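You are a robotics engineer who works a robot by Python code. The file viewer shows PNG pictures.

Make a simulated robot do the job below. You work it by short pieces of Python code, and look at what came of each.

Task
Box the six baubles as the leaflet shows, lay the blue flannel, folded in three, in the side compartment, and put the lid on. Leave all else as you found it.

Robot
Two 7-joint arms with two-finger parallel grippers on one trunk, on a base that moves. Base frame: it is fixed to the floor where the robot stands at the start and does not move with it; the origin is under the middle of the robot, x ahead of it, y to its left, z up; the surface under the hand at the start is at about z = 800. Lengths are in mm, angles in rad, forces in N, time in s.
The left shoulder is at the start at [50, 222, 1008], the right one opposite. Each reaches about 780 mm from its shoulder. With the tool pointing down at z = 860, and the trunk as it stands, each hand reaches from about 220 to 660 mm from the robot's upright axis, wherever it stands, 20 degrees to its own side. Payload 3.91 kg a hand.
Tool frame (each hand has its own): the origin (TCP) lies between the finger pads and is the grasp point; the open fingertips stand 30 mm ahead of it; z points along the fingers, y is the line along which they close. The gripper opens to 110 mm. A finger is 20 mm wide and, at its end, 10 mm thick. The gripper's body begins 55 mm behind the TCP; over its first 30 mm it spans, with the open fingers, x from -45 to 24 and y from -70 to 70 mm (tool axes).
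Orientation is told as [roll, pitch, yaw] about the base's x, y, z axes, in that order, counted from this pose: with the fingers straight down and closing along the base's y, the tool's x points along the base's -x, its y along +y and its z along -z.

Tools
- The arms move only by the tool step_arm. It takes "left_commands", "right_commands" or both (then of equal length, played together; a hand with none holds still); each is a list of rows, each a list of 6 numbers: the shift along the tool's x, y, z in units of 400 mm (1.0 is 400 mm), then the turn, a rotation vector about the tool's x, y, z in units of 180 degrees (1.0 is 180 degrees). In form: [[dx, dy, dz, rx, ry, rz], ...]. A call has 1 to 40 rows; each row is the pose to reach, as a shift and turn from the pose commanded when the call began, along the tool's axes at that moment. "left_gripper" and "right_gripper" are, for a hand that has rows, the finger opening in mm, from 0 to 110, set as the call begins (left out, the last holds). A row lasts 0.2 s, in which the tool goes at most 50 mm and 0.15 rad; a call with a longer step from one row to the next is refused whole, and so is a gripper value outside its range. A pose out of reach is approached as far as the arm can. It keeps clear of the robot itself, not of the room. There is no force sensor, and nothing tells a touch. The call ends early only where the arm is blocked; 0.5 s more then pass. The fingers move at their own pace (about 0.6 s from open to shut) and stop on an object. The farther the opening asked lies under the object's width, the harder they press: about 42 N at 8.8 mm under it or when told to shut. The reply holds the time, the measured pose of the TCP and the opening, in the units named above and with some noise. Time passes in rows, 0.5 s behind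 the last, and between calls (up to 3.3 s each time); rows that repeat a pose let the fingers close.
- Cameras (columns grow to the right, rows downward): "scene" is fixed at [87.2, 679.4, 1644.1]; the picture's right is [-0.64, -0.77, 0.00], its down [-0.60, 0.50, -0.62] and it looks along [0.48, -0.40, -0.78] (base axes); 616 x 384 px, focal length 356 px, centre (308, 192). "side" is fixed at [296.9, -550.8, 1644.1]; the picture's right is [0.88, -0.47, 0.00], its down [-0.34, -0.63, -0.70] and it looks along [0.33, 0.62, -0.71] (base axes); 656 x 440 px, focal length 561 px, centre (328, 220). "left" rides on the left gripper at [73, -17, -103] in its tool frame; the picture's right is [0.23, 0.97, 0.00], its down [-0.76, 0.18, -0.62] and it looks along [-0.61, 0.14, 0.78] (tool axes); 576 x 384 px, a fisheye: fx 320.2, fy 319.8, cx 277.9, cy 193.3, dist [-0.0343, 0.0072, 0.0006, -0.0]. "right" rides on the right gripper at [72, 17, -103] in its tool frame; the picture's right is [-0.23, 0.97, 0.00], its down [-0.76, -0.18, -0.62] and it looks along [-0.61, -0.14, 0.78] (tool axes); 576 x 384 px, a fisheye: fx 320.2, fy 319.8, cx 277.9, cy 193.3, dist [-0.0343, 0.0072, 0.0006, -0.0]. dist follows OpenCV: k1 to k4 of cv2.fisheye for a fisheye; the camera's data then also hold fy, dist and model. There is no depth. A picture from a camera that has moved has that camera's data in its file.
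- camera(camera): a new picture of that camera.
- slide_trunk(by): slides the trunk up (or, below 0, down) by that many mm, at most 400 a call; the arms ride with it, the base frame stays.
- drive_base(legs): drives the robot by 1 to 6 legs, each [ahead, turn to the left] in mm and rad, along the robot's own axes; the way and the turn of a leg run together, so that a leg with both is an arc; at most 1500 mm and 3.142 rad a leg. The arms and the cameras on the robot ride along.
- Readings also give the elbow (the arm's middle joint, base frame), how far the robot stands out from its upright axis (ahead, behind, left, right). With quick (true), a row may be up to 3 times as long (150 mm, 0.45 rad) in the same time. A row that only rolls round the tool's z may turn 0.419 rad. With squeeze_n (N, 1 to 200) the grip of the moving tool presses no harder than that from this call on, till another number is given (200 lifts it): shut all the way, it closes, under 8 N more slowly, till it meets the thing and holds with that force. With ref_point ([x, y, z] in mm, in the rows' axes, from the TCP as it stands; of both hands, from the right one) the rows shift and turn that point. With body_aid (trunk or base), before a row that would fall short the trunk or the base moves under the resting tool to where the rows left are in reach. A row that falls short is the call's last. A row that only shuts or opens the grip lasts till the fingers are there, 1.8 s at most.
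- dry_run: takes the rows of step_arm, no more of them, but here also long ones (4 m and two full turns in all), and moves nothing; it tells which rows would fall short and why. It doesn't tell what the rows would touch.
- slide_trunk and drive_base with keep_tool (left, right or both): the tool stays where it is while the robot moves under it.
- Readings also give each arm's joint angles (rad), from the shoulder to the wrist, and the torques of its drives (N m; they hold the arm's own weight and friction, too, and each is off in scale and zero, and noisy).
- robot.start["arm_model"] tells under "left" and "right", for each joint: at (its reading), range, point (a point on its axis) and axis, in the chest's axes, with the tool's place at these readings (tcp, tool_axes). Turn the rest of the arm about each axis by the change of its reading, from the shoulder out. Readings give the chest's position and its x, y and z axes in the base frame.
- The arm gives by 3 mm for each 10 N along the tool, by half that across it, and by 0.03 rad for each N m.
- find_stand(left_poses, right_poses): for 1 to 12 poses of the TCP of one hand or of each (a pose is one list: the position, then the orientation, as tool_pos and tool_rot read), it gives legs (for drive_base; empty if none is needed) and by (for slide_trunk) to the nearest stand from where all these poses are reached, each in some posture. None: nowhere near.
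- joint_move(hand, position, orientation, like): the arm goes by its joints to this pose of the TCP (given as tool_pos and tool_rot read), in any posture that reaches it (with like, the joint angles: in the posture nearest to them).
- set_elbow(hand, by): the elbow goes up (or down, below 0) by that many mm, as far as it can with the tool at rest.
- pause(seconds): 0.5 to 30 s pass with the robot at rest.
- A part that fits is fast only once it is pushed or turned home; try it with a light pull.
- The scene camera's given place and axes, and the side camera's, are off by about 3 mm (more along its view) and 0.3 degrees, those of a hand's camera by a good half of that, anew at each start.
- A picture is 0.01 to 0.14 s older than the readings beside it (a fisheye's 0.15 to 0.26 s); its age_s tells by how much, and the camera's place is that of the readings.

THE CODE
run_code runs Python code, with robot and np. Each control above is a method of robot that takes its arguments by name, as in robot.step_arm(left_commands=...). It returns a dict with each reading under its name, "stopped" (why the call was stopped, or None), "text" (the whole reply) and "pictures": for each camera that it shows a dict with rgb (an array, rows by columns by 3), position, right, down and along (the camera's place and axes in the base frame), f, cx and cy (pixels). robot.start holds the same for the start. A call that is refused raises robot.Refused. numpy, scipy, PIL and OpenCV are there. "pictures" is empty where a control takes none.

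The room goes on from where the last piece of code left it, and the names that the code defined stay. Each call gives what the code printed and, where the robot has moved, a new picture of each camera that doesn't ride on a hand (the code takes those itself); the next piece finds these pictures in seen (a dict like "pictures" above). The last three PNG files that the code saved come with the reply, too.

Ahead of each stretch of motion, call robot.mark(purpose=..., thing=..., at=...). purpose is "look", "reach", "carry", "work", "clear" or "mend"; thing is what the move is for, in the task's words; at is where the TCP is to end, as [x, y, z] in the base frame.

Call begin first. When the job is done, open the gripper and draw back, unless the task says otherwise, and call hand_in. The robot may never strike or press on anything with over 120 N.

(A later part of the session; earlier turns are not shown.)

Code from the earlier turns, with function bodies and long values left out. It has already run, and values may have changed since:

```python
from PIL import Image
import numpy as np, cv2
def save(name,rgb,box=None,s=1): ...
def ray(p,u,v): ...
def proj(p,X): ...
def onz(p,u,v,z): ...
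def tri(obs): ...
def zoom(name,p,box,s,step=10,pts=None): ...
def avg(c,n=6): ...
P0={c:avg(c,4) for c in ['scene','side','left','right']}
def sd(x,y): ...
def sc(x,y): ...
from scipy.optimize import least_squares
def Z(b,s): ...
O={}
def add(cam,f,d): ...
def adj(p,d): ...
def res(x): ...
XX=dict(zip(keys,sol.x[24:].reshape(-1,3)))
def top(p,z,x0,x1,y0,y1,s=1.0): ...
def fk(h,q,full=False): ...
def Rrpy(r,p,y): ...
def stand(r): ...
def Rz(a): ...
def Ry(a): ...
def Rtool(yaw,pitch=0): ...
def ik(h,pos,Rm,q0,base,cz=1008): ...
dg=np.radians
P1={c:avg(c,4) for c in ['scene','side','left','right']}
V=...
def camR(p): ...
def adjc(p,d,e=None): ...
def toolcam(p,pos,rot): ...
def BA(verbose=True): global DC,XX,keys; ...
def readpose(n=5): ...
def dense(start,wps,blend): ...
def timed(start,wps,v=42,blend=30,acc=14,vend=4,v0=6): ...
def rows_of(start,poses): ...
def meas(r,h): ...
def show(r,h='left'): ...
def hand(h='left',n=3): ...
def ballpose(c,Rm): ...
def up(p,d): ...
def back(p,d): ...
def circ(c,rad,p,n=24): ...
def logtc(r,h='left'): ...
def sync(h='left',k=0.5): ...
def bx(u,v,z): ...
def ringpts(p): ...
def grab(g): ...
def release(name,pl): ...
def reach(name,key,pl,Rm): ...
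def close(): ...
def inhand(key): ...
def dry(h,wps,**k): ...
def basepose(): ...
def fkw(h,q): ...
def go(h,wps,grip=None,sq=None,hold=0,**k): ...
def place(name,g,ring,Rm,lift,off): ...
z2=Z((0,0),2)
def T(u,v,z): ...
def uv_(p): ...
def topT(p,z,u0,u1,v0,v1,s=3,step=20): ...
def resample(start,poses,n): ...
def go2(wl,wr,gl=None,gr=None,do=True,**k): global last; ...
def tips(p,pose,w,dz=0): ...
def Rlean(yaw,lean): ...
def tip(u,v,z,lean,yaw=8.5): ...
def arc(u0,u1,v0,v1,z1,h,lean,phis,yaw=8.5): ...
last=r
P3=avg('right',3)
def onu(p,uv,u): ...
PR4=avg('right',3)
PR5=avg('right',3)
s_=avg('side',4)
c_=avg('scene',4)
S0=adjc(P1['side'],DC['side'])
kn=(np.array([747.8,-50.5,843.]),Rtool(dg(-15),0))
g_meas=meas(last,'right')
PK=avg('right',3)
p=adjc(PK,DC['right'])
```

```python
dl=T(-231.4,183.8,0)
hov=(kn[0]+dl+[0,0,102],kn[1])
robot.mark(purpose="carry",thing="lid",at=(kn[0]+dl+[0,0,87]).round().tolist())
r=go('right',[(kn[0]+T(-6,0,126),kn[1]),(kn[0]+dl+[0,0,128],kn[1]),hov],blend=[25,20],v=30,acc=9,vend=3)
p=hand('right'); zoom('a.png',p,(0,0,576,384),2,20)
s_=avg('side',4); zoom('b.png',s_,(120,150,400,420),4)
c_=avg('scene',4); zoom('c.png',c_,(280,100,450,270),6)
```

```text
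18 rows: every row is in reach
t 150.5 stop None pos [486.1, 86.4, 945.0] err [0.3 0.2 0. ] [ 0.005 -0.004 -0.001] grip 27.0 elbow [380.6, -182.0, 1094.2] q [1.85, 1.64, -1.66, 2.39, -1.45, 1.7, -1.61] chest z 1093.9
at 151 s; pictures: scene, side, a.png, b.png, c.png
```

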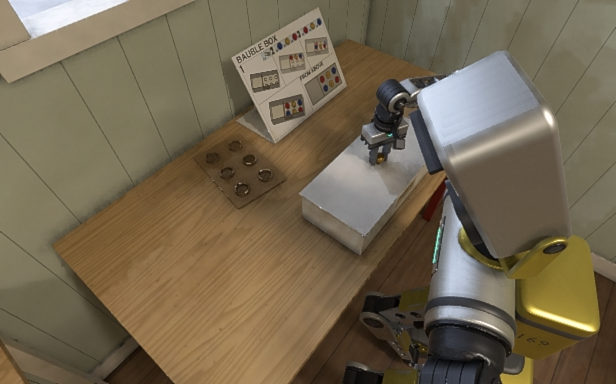

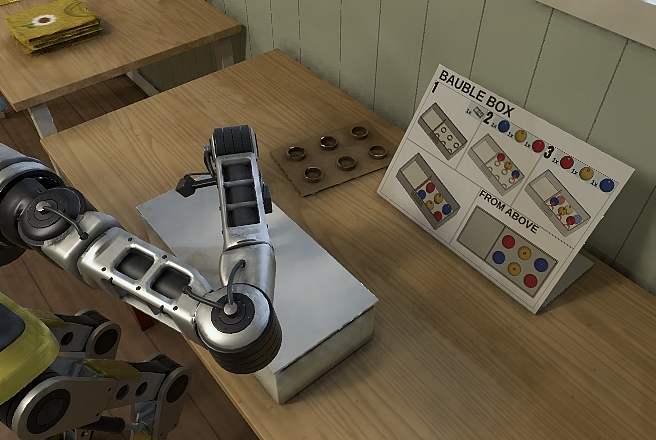

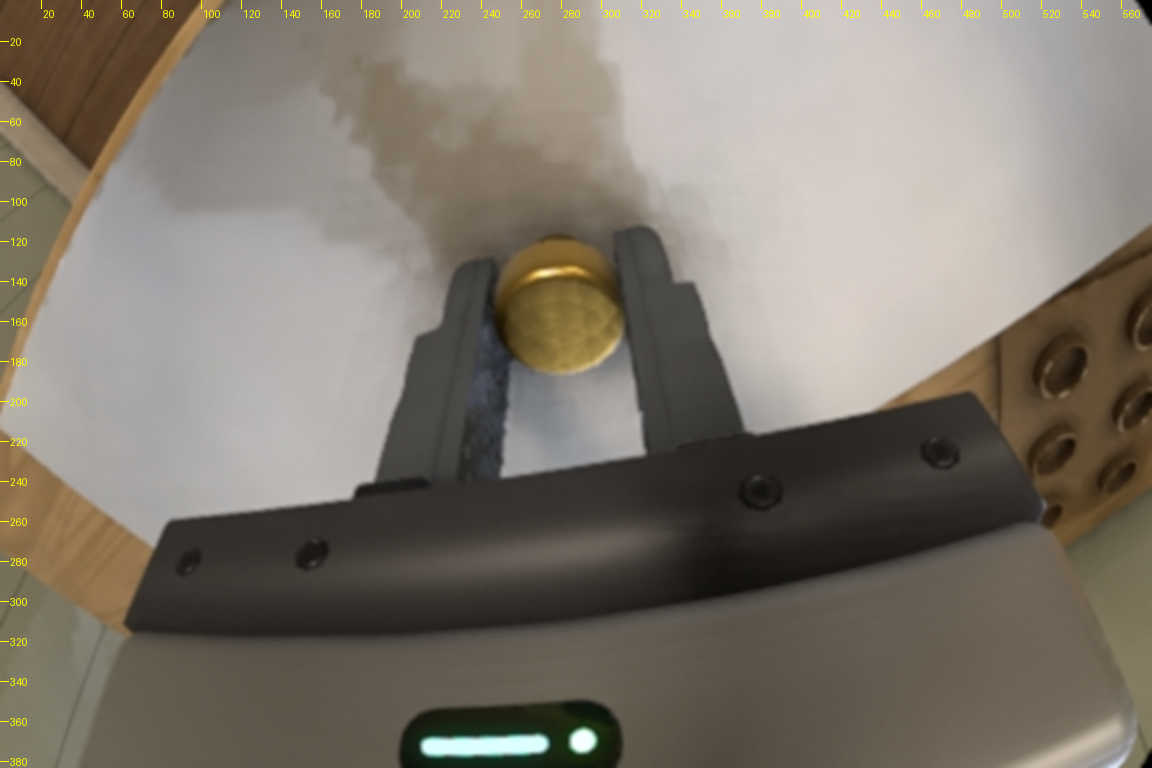

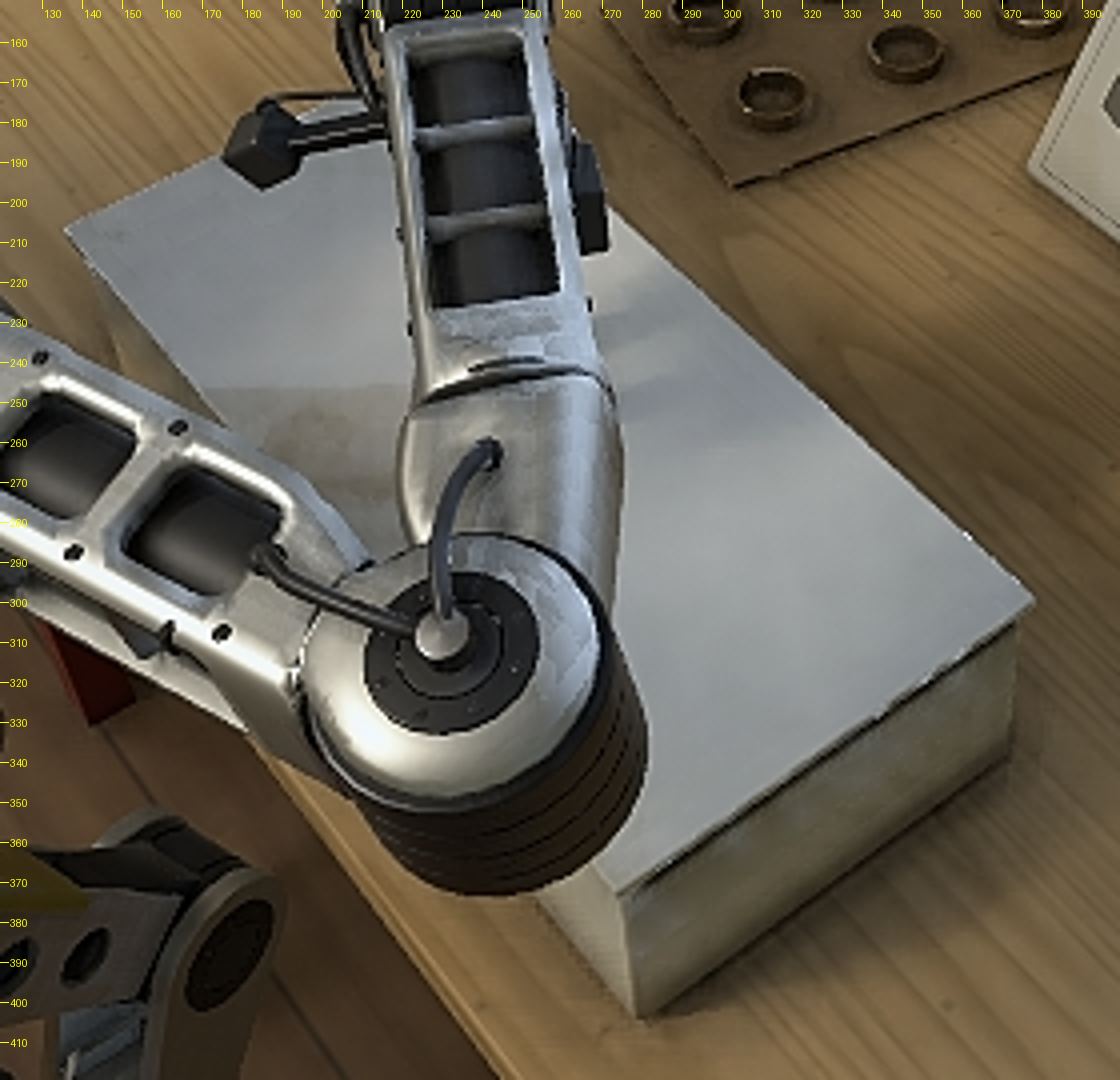

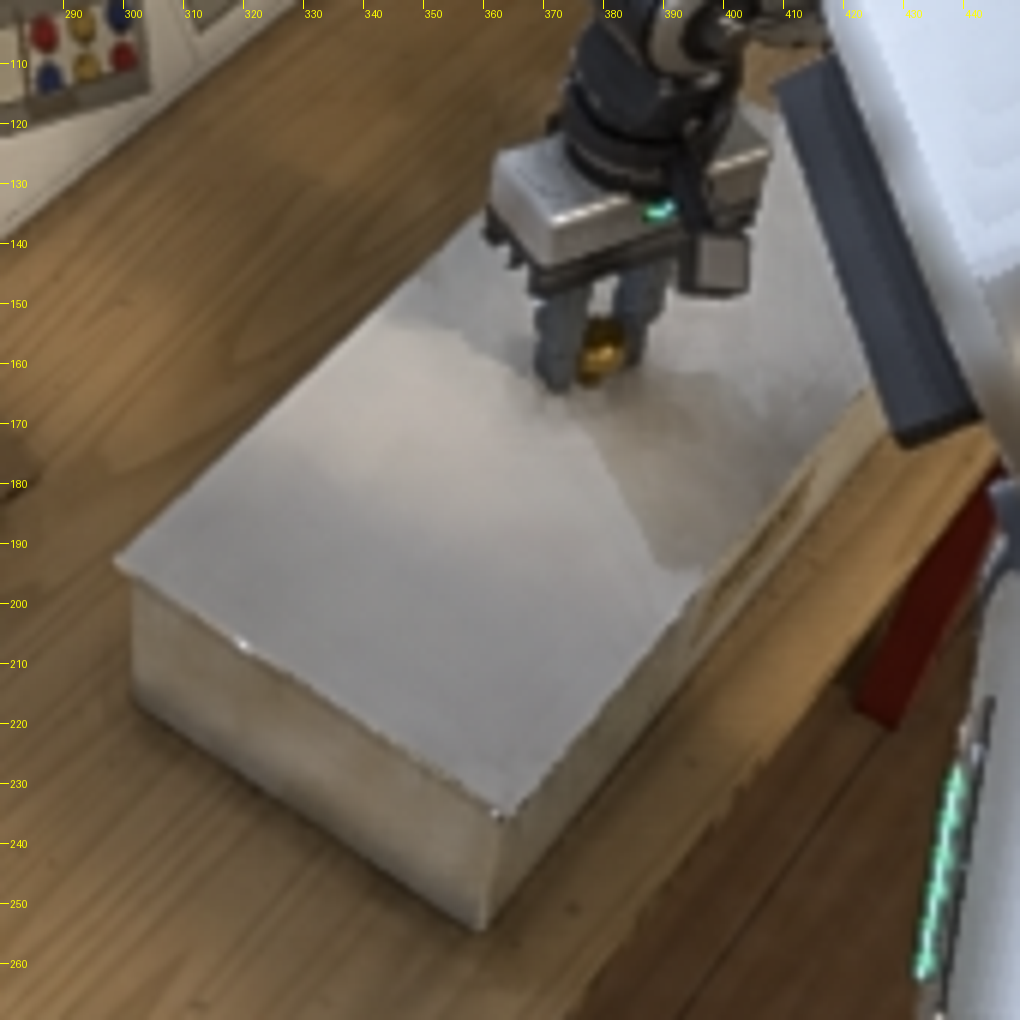

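```python
S=adjc(s_,DC['side']);C=adjc(c_,DC['scene'])
zs=Z((120,150),4);zc=Z((280,100),6)
def fitrect(obs,hu,hv,z0,free_size=False):
    def f(x):
        r=[]
        for cam,uv,su,sv in obs:
            a,b=su*(hu+x[6]),sv*(hv+x[7])
            r+=list(proj(cam,T(x[0]+a-b*x[3],x[1]+b+a*x[3],x[2]+a*x[4]+b*x[5]))-uv)
        return np.r_[np.array(r)/.4,x[4]/.004,x[5]/.004,x[6:]/(3 if free_size else .3),(x[2]-z0)/2]
    s=least_squares(f,[492,-7,z0,0,0,0,0,0],x_scale=[1,1,1,.003,.003,.003,1,1]); print(s.x.round(3).tolist(),(s.fun[:2*len(obs)]*.4).round(1)); return s.x
print('lid now'); fitrect([(S,zs(64,230),-1,1),(S,zs(1035,600),1,-1),(S,zs(617,892),-1,-1),(C,zc(113,561),1,1),(C,zc(501,819),-1,1)],104.1,224.2,908.5)
def ob(k,su,sv): return [({'side':S,'scene':C}[c],(u,v),su,sv) for c,u,v in O[k] if c in('side','scene')]
print('box'); fitrect(ob('A',-1,1)+ob('B',1,1)+ob('C',1,-1)+ob('D',-1,-1),99,218,892.5,True)
print('lid before'); fitrect(ob('lidFL',1,1)+ob('lidFR',1,-1)+ob('lidNR',-1,-1),104.1,224.2,808,True)
print(uv_(meas(last,'right')[0]-g_meas[0]))
```

```text
lid now
[493.468, -6.055, 907.682, -0.005, 0.0, -0.001, -0.364, -0.139] [ 0.3 -0.4  0.4 -0.1 -0.3  0.3 -0.6  0.3  0.8  0.2]
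box
[492.078, -8.023, 892.724, -0.001, 0.003, 0.0, 0.098, 0.005] [-0.   0.2 -0.4  0.1 -0.3 -0.4 -0.8 -0.5  0.   0.8 -0.1 -0.6  0.4  0.1]
lid before
[724.45, -191.583, 807.859, -0.002, 0.0, 0.001, -0.598, -0.091] [-0.1  0.2  0.2 -0.1  0.1 -0.1 -0.3 -0.1  0.1 -0.2  0.1  0.1]
[-233.5274162   184.48735968  100.5       ]
at 151 s; pictures: none, as the robot has not moved
```

```python
Rl=Rz(0.003)@kn[1]
c0=hov[0]+T(-0.3,-1.3,0)
r=go('right',[(c0+[0,0,-5],Rl),(c0+[0,0,-15],Rl)],v=4,v0=3,vend=2,acc=3,blend=2,hold=1)
p=hand('right'); zoom('a.png',p,(0,0,576,384),2,20)
s_=avg('side',4); zoom('b.png',s_,(120,150,400,420),4)
c_=avg('scene',4); zoom('c.png',c_,(280,100,450,270),6)
print(r['right_joint torques'])
```

```text
5 rows: every row is in reach
t 151.8 stop None pos [487.8, 83.7, 934.8] err [ 2.  -1.2  4.8] [ 0.005 -0.004 -0.004] grip 27.0 elbow [381.0, -181.6, 1094.0] q [1.82, 1.65, -1.68, 2.39, -1.49, 1.67, -1.62] chest z 1094.4
[2.21, -2.6, 3.01, -0.16, 0.06, -0.29, 0.16]
at 152 s; pictures: scene, side, a.png, b.png, c.png
```

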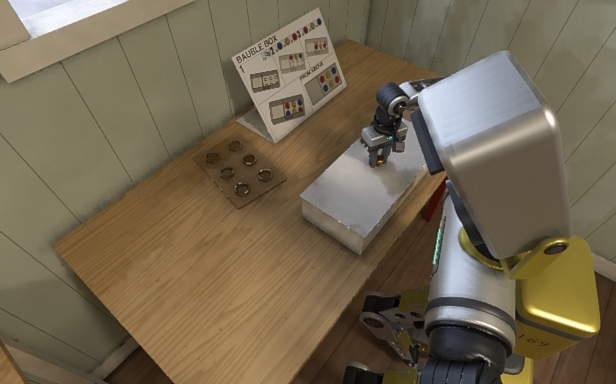

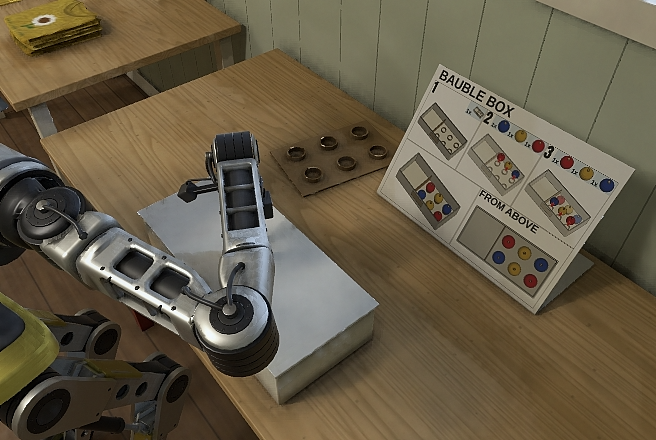

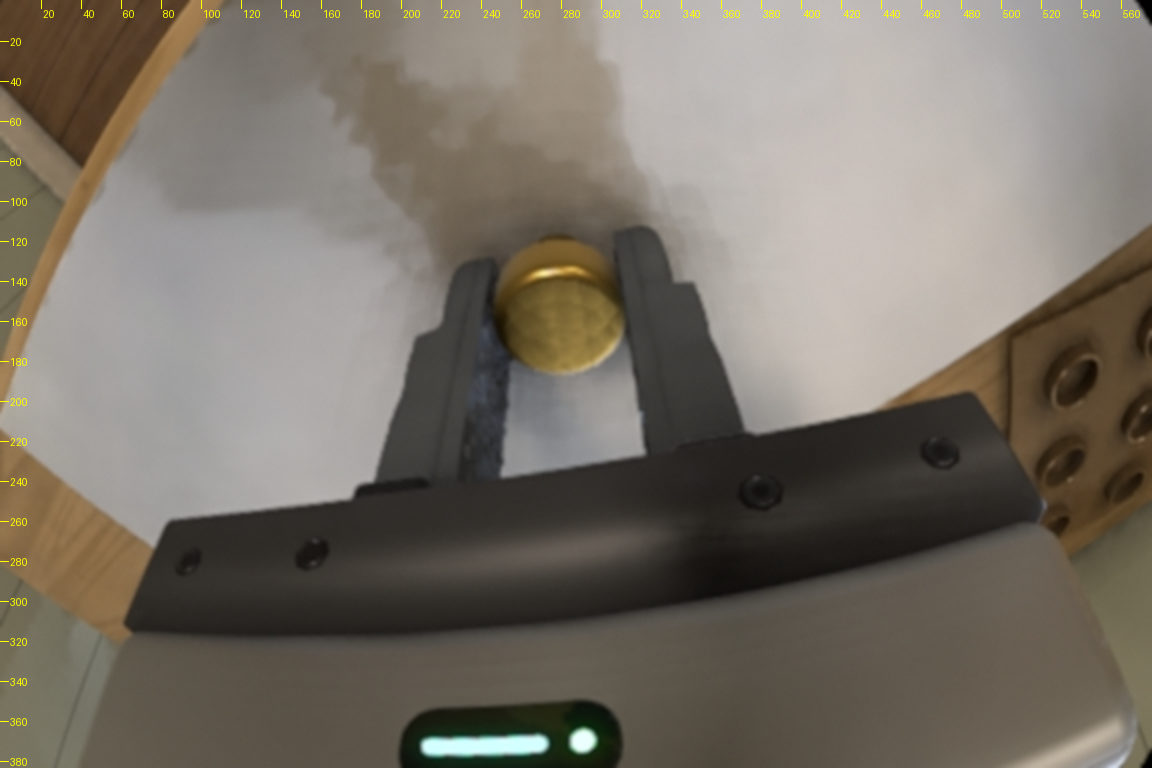

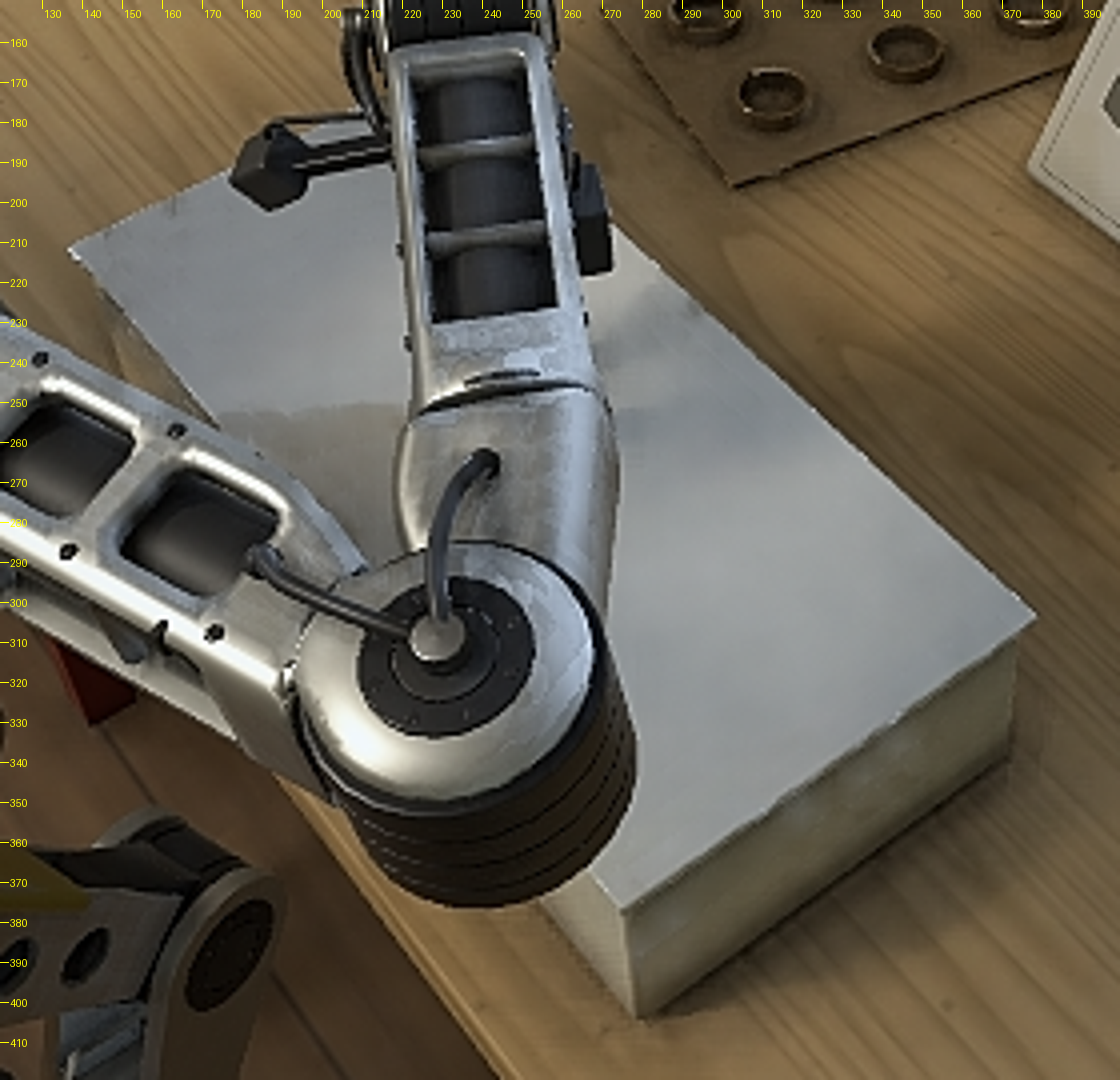

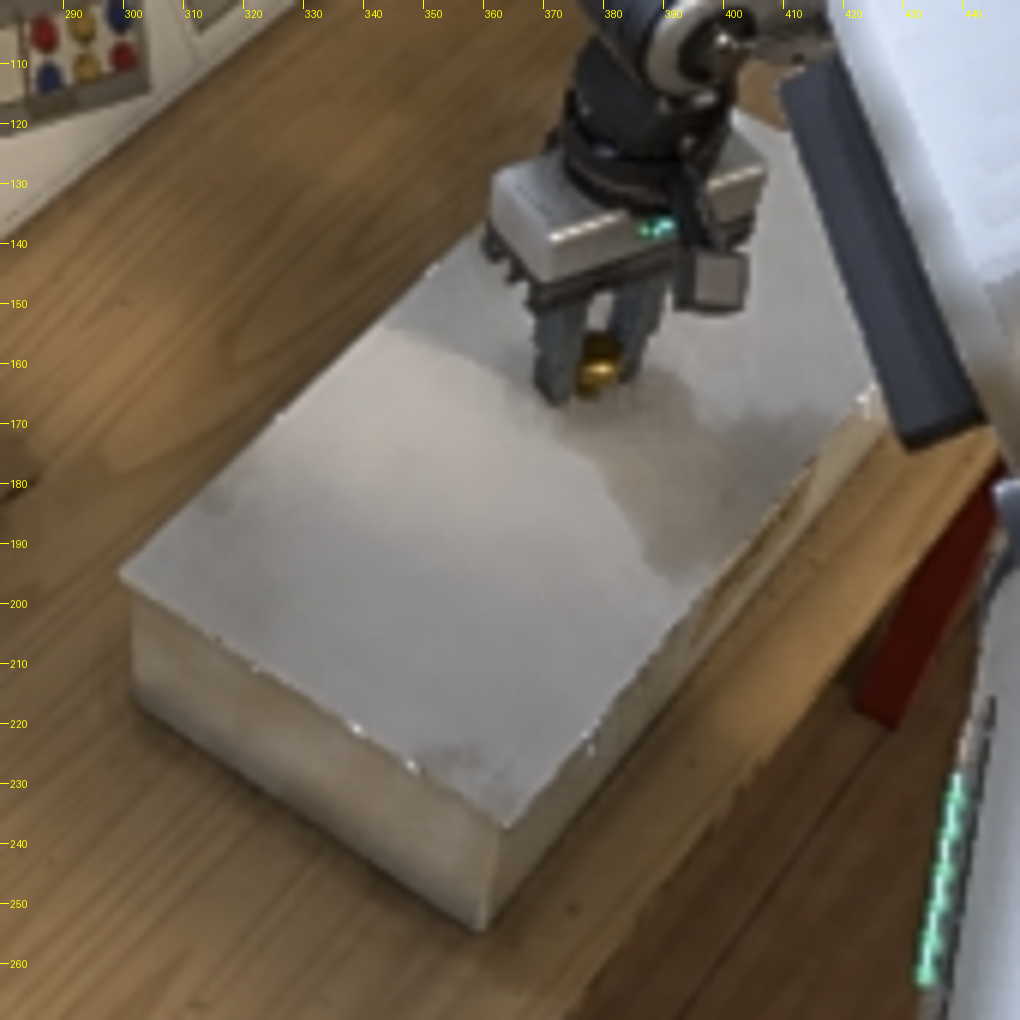

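```python
S=adjc(s_,DC['side']);C=adjc(c_,DC['scene'])
print('lid now'); fitrect([(S,zs(68,251),-1,1),(S,zs(1038,616),1,-1),(S,zs(623,911),-1,-1),(C,zc(117,574),1,1),(C,zc(506,830),-1,1)],104.1,224.2,898)
s8=avg('side',8)
def side_by_side(name,imgs,box,s):
    ims=[Image.fromarray(i['rgb']).crop(box).resize(((box[2]-box[0])*s,(box[3]-box[1])*s),Image.BICUBIC) for i in imgs]
    o=Image.new('RGB',(sum(i.width for i in ims),ims[0].height)); x=0
    for i in ims: o.paste(i,(x,0)); x+=i.width
    o.save(name)
side_by_side('a.png',[P1['side'],s8],(255,350,305,410),12)
side_by_side('b.png',[P1['side'],s8],(345,285,390,345),12)
topT(adjc(s8,DC['side']),898,370,610,-250,230,3).save('c.png')
print('box foot',uv_(onz(S,277.8,404,799)).round(1),uv_(onz(S,371.5,338.5,799)).round(1))
```

```text
lid now
[492.824, -8.277, 897.635, -0.001, 0.001, -0.002, -0.157, -0.148] [ 0.4 -0.5  0.2 -0.  -0.1  0.2 -0.3  0.3  0.7  0.3]
box foot [ 391.6 -224.2  799. ] [ 589.4 -229.8  799. ]
at 152 s; pictures: a.png, b.png, c.png
```

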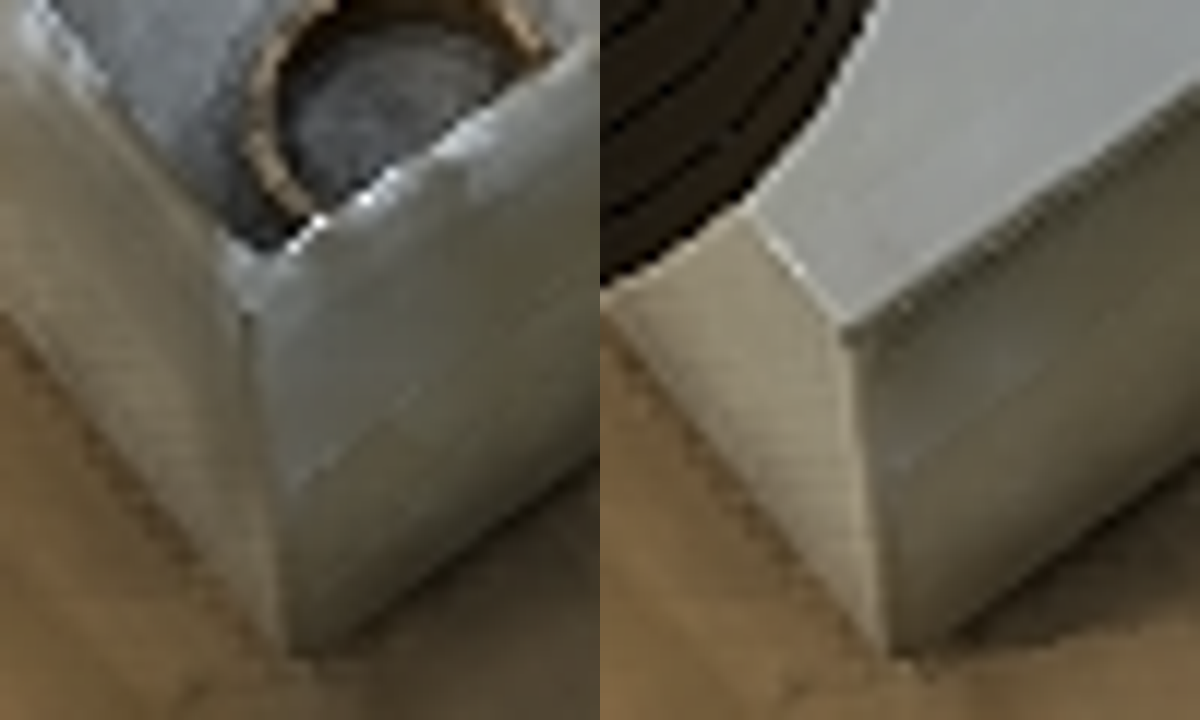

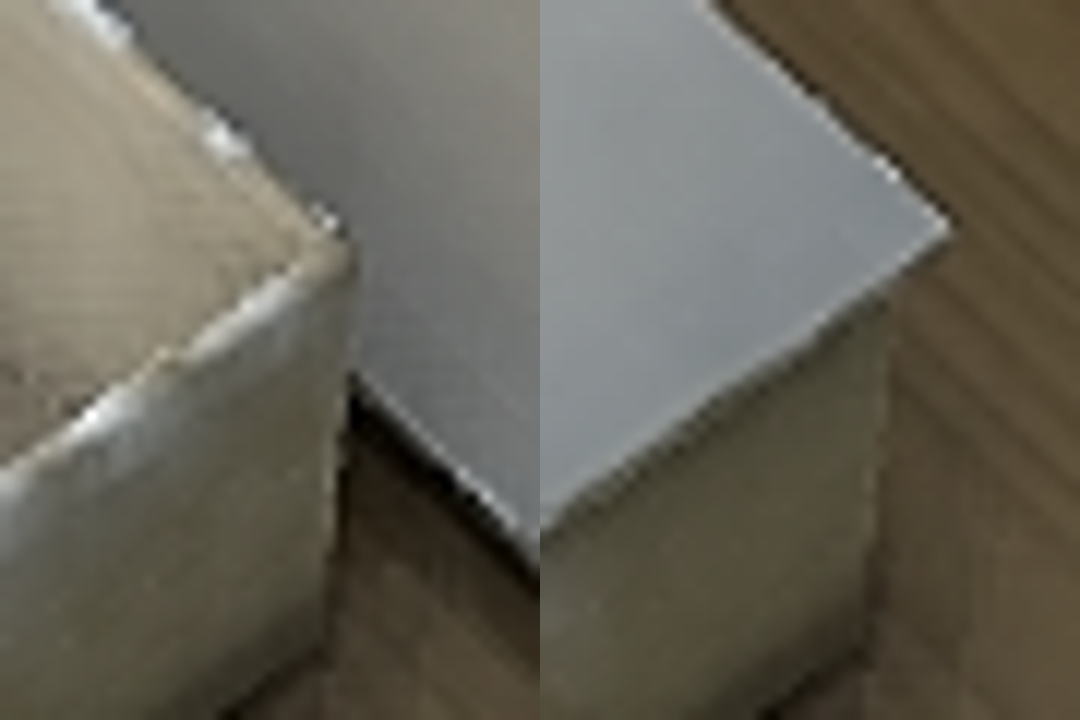

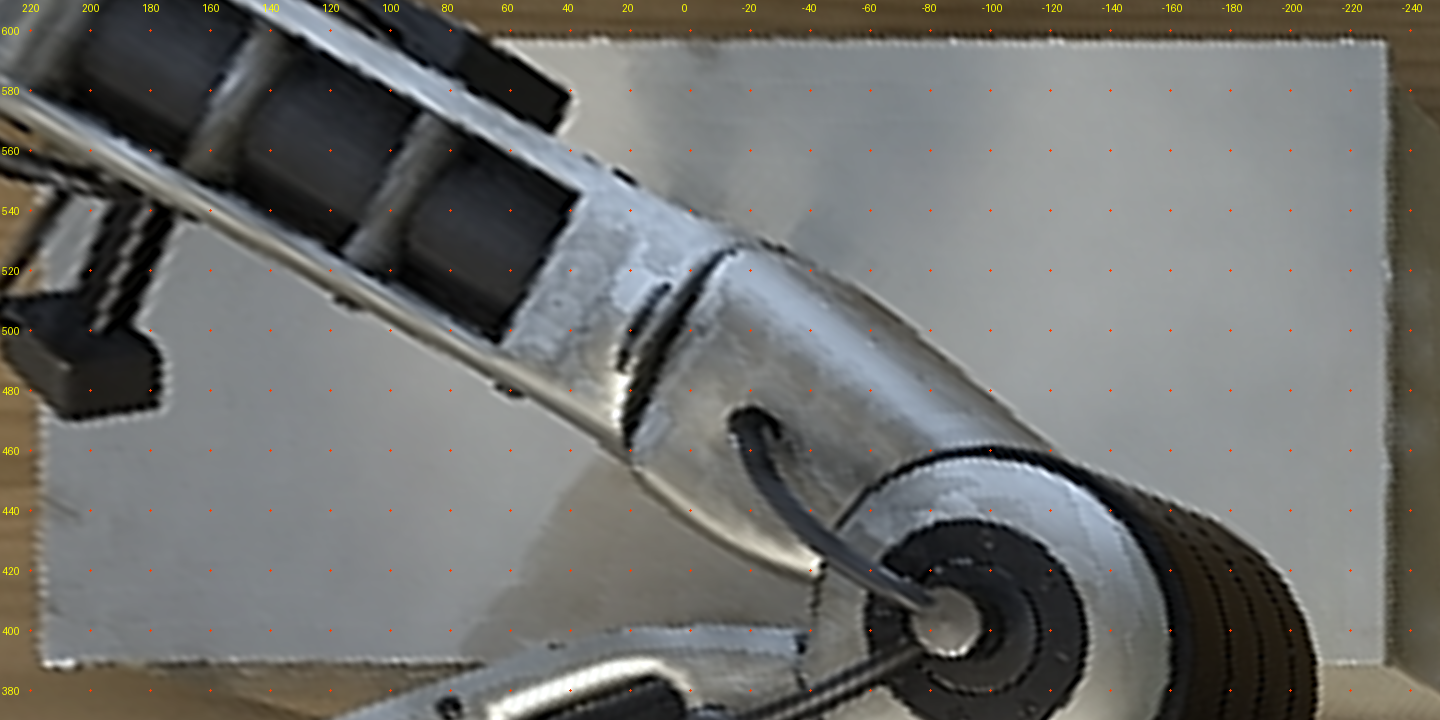

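```python
robot.mark(purpose="work",thing="lid",at=(c0+[0,0,-11]).round().tolist())
r=go('right',[(c0+[0,0,-18.5],Rl)],v=3,v0=3,vend=2,acc=3,hold=1)
s9=avg('side',8)
side_by_side('a.png',[s8,s9],(345,285,390,345),12)
d=np.abs(s9['rgb'].astype(int)-s8['rgb']).sum(2); print(d[295:330,345:385].max(), d[365:385,268:300].max())
```

```text
2 rows: every row is in reach
t 152.5 stop None pos [487.8, 83.7, 934.8] err [ 2.  -1.2  8.3] [ 0.005 -0.006 -0.004] grip 27.0 elbow [381.0, -181.6, 1094.0] q [1.82, 1.65, -1.68, 2.39, -1.49, 1.67, -1.62] chest z 1094.3
43 55
at 153 s; pictures: scene, side, a.png
```

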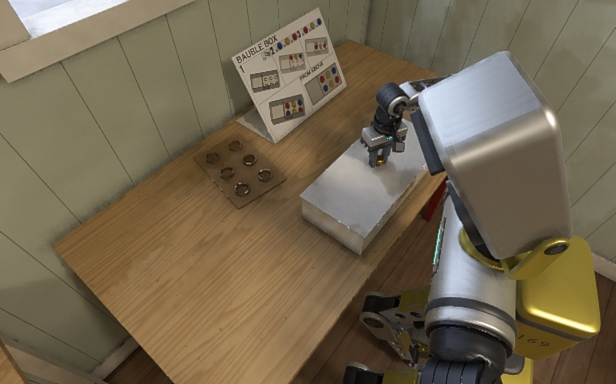

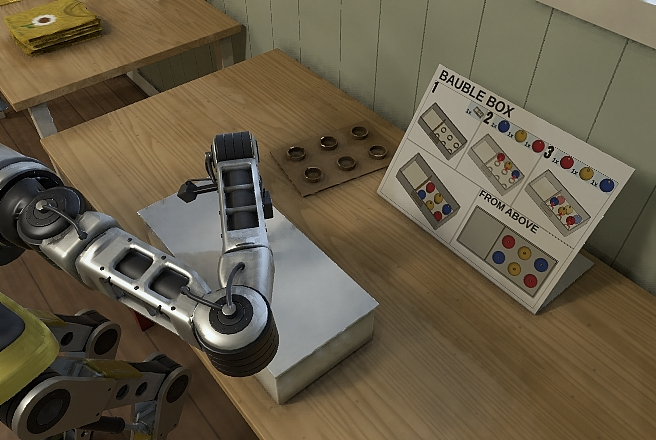

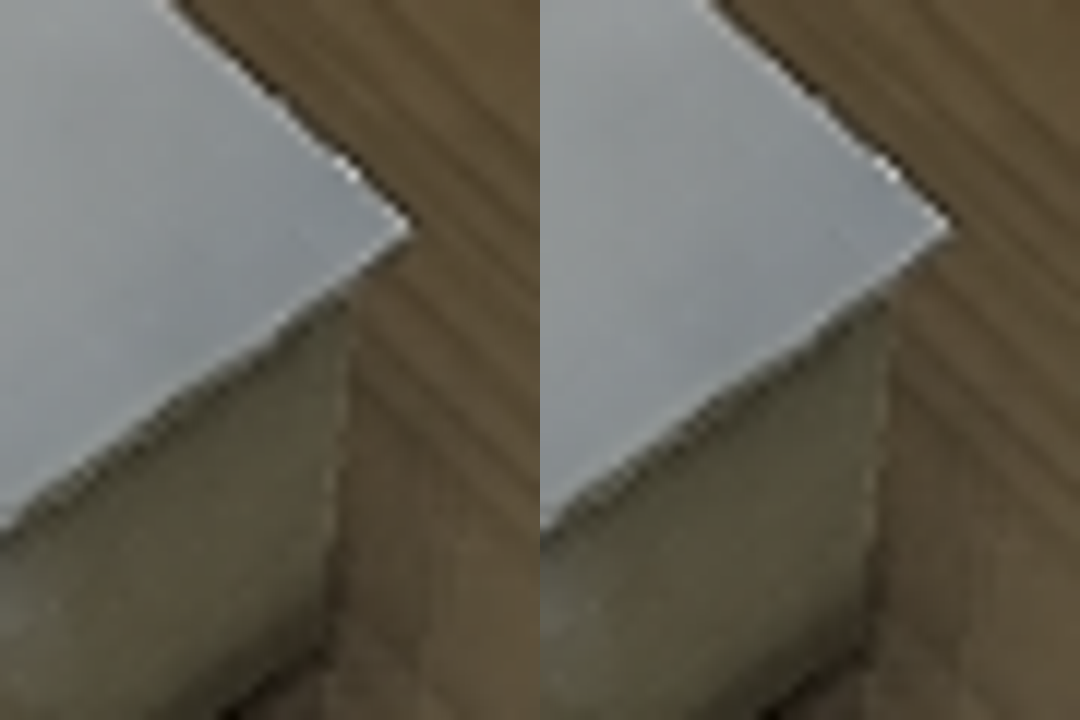

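```python
fin=(np.array([500,-70,1020.]),Rl)
robot.mark(purpose="clear",thing="lid",at=fin[0].tolist())
r=go('right',[(c0+[0.8,-0.5,-10.5],Rl)],v=6,v0=4,vend=3,acc=4)
r=go('right',[],grip=70,hold=1)
r=go('right',[(c0+[0,0,60],Rl),fin],blend=30,v=35)
s_=avg('side',6); zoom('b.png',s_,(120,150,400,420),4)
c_=avg('scene',6); zoom('c.png',c_,(280,100,450,270),6)
side_by_side('a.png',[P0['scene'],c_],(180,0,460,280),2)
print(r['text'])
```

```text
2 rows: every row is in reach
t 153.3 stop None pos [488.7, 83.7, 935.7] err [ 2.1 -0.7  1.2] [ 0.005 -0.004 -0.005] grip 27.0 elbow [379.4, -184.9, 1089.0] q [1.82, 1.65, -1.67, 2.38, -1.48, 1.68, -1.62] chest z 1094.7
t 154.1 stop None pos [488.5, 84.0, 936.0] err [ 1.9 -0.4  1.5] [ 0.004 -0.006 -0.002] grip 70.2 elbow [379.4, -184.9, 1089.0] q [1.81, 1.65, -1.67, 2.38, -1.48, 1.67, -1.63] chest z 1095.0
9 rows: every row is in reach
t 156.4 stop None pos [502.6, -70.8, 1019.4] err [ 2.6 -0.8 -0.6] [-0.002 -0.007  0.001] grip 70.2 elbow [283.0, -215.8, 1093.1] q [1.69, 1.99, -1.22, 2.11, -1.38, 1.98, -2.22] chest z 1097.6
time_s: 156.4
left_tool_pos: [151.3, 711.0, 959.6]
left_tool_rot: [-0.562, 0.0, 0.708]
left_grip_width: 20.3
left_joint angles: [-0.744, 1.213, 1.031, 2.08, 1.97, -1.662, 0.517]
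left_joint torques: [2.58, 7.74, 5.42, -0.4, 0.57, 0.24, -0.01]
left_elbow: [-168.6, 690.6, 1028.6]
right_tool_pos: [502.6, -70.8, 1019.4]
right_tool_rot: [0.0, -0.007, -0.258]
right_grip_width: 70.2
right_joint angles: [1.688, 1.993, -1.223, 2.108, -1.375, 1.979, -2.222]
right_joint torques: [1.02, -1.97, 4.83, -0.71, 0.1, -0.01, 0.2]
right_elbow: [283.0, -215.8, 1093.1]
right joints allow a turn about the tool's z of: [5.236, -0.698]
trunk travel left (down, up): [-339.0, 144.0]
robot x, y, heading: [81.2, 249.9, 0.51]
stands out: [328.0, 293.0, 566.0, 559.0]
chest position: [84.2, 247.1, 1097.6]
chest axes: [[0.8708, 0.4917, 0.0], [-0.4917, 0.8708, 0.0], [0.0, 0.0, 1.0]]
at 156 s; pictures: scene, side, b.png, c.png, a.png
```

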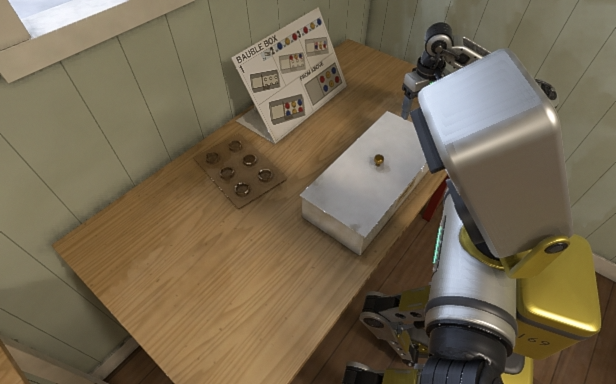

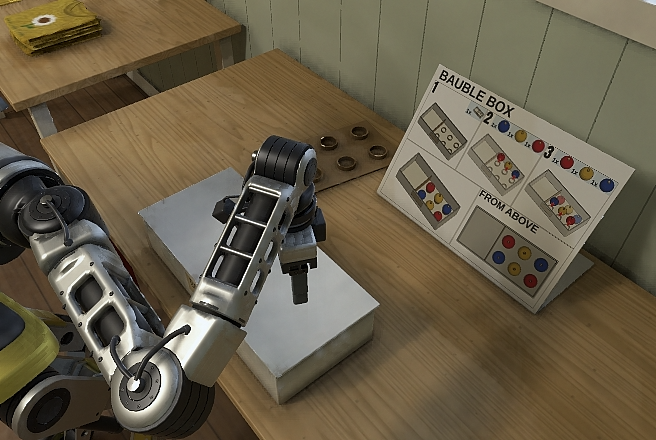

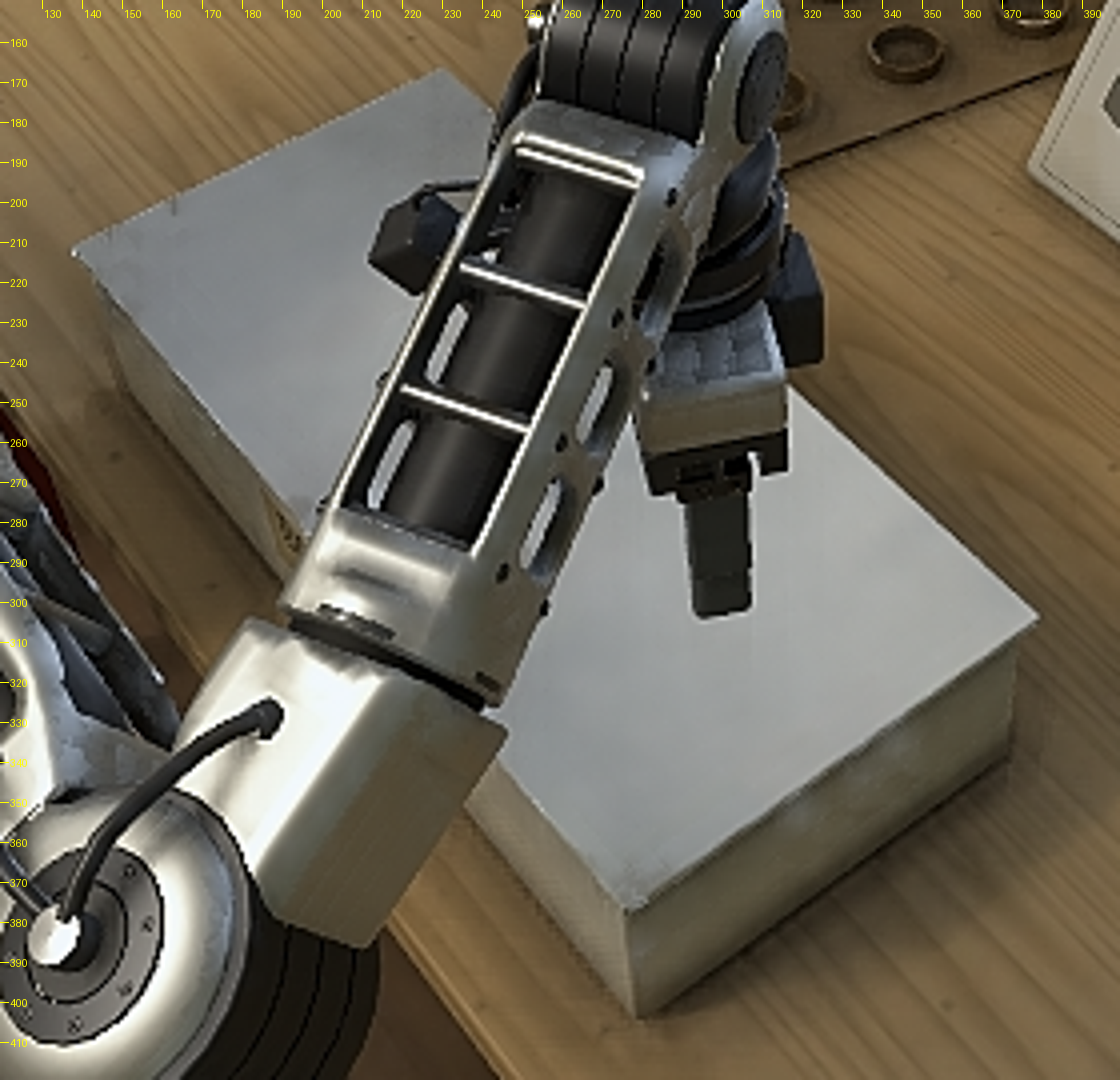

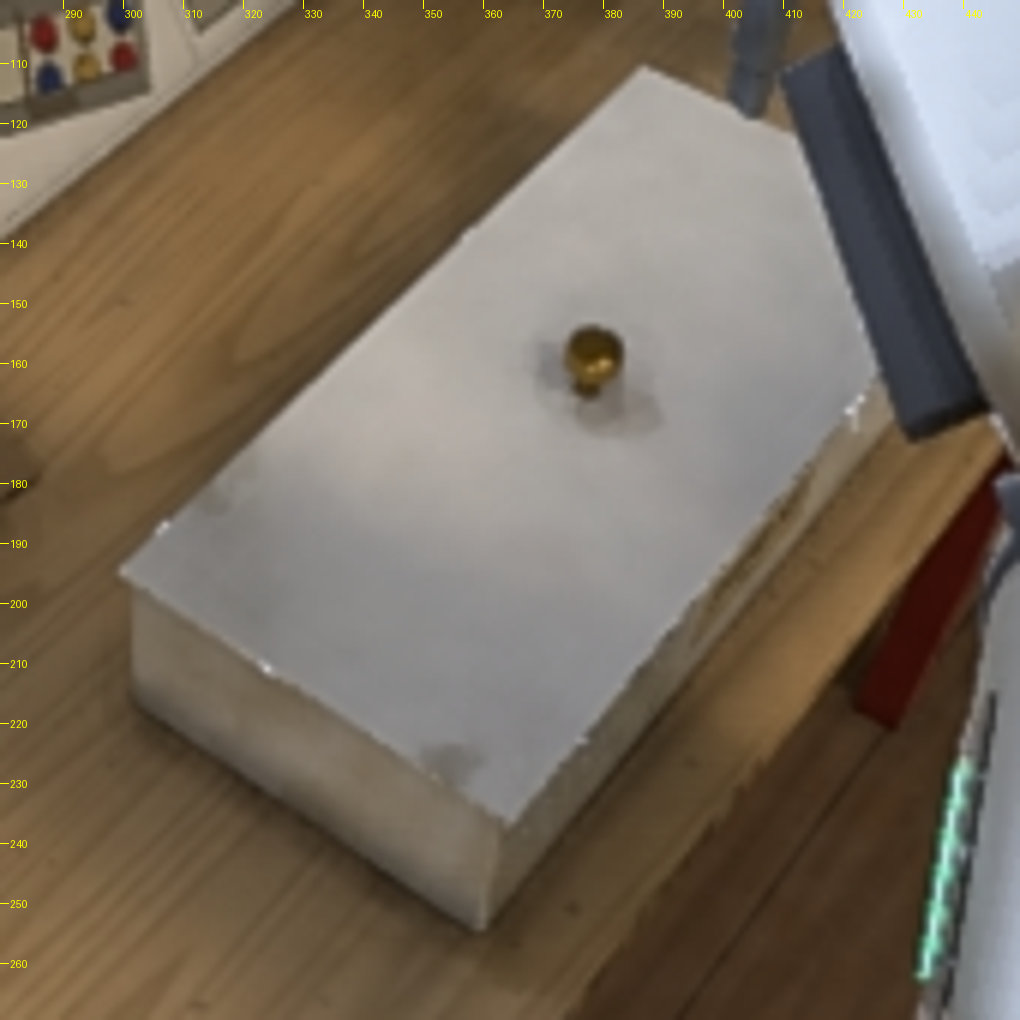

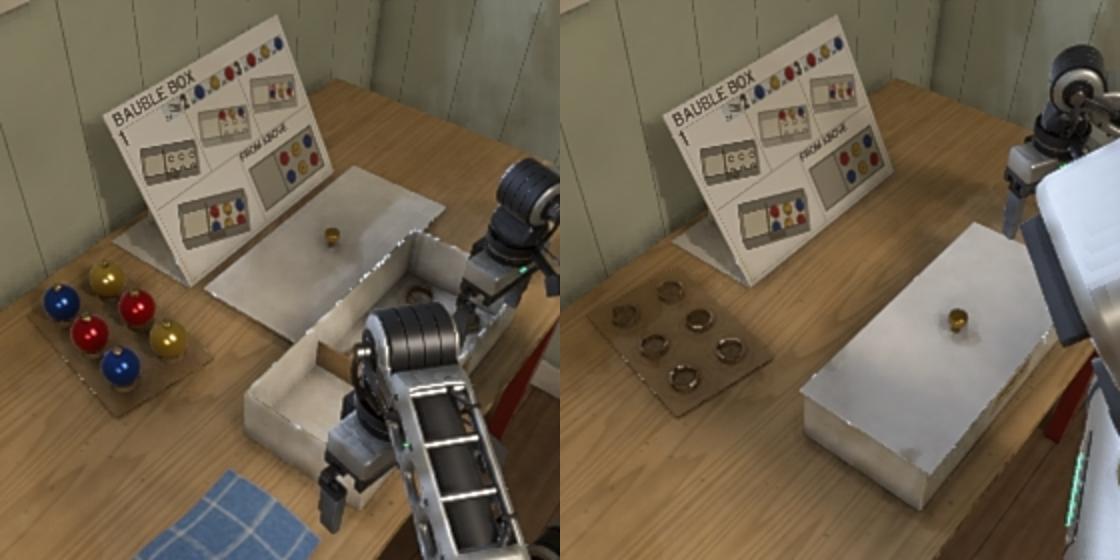

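Request:
hand_in()

```text
Handed in.
```

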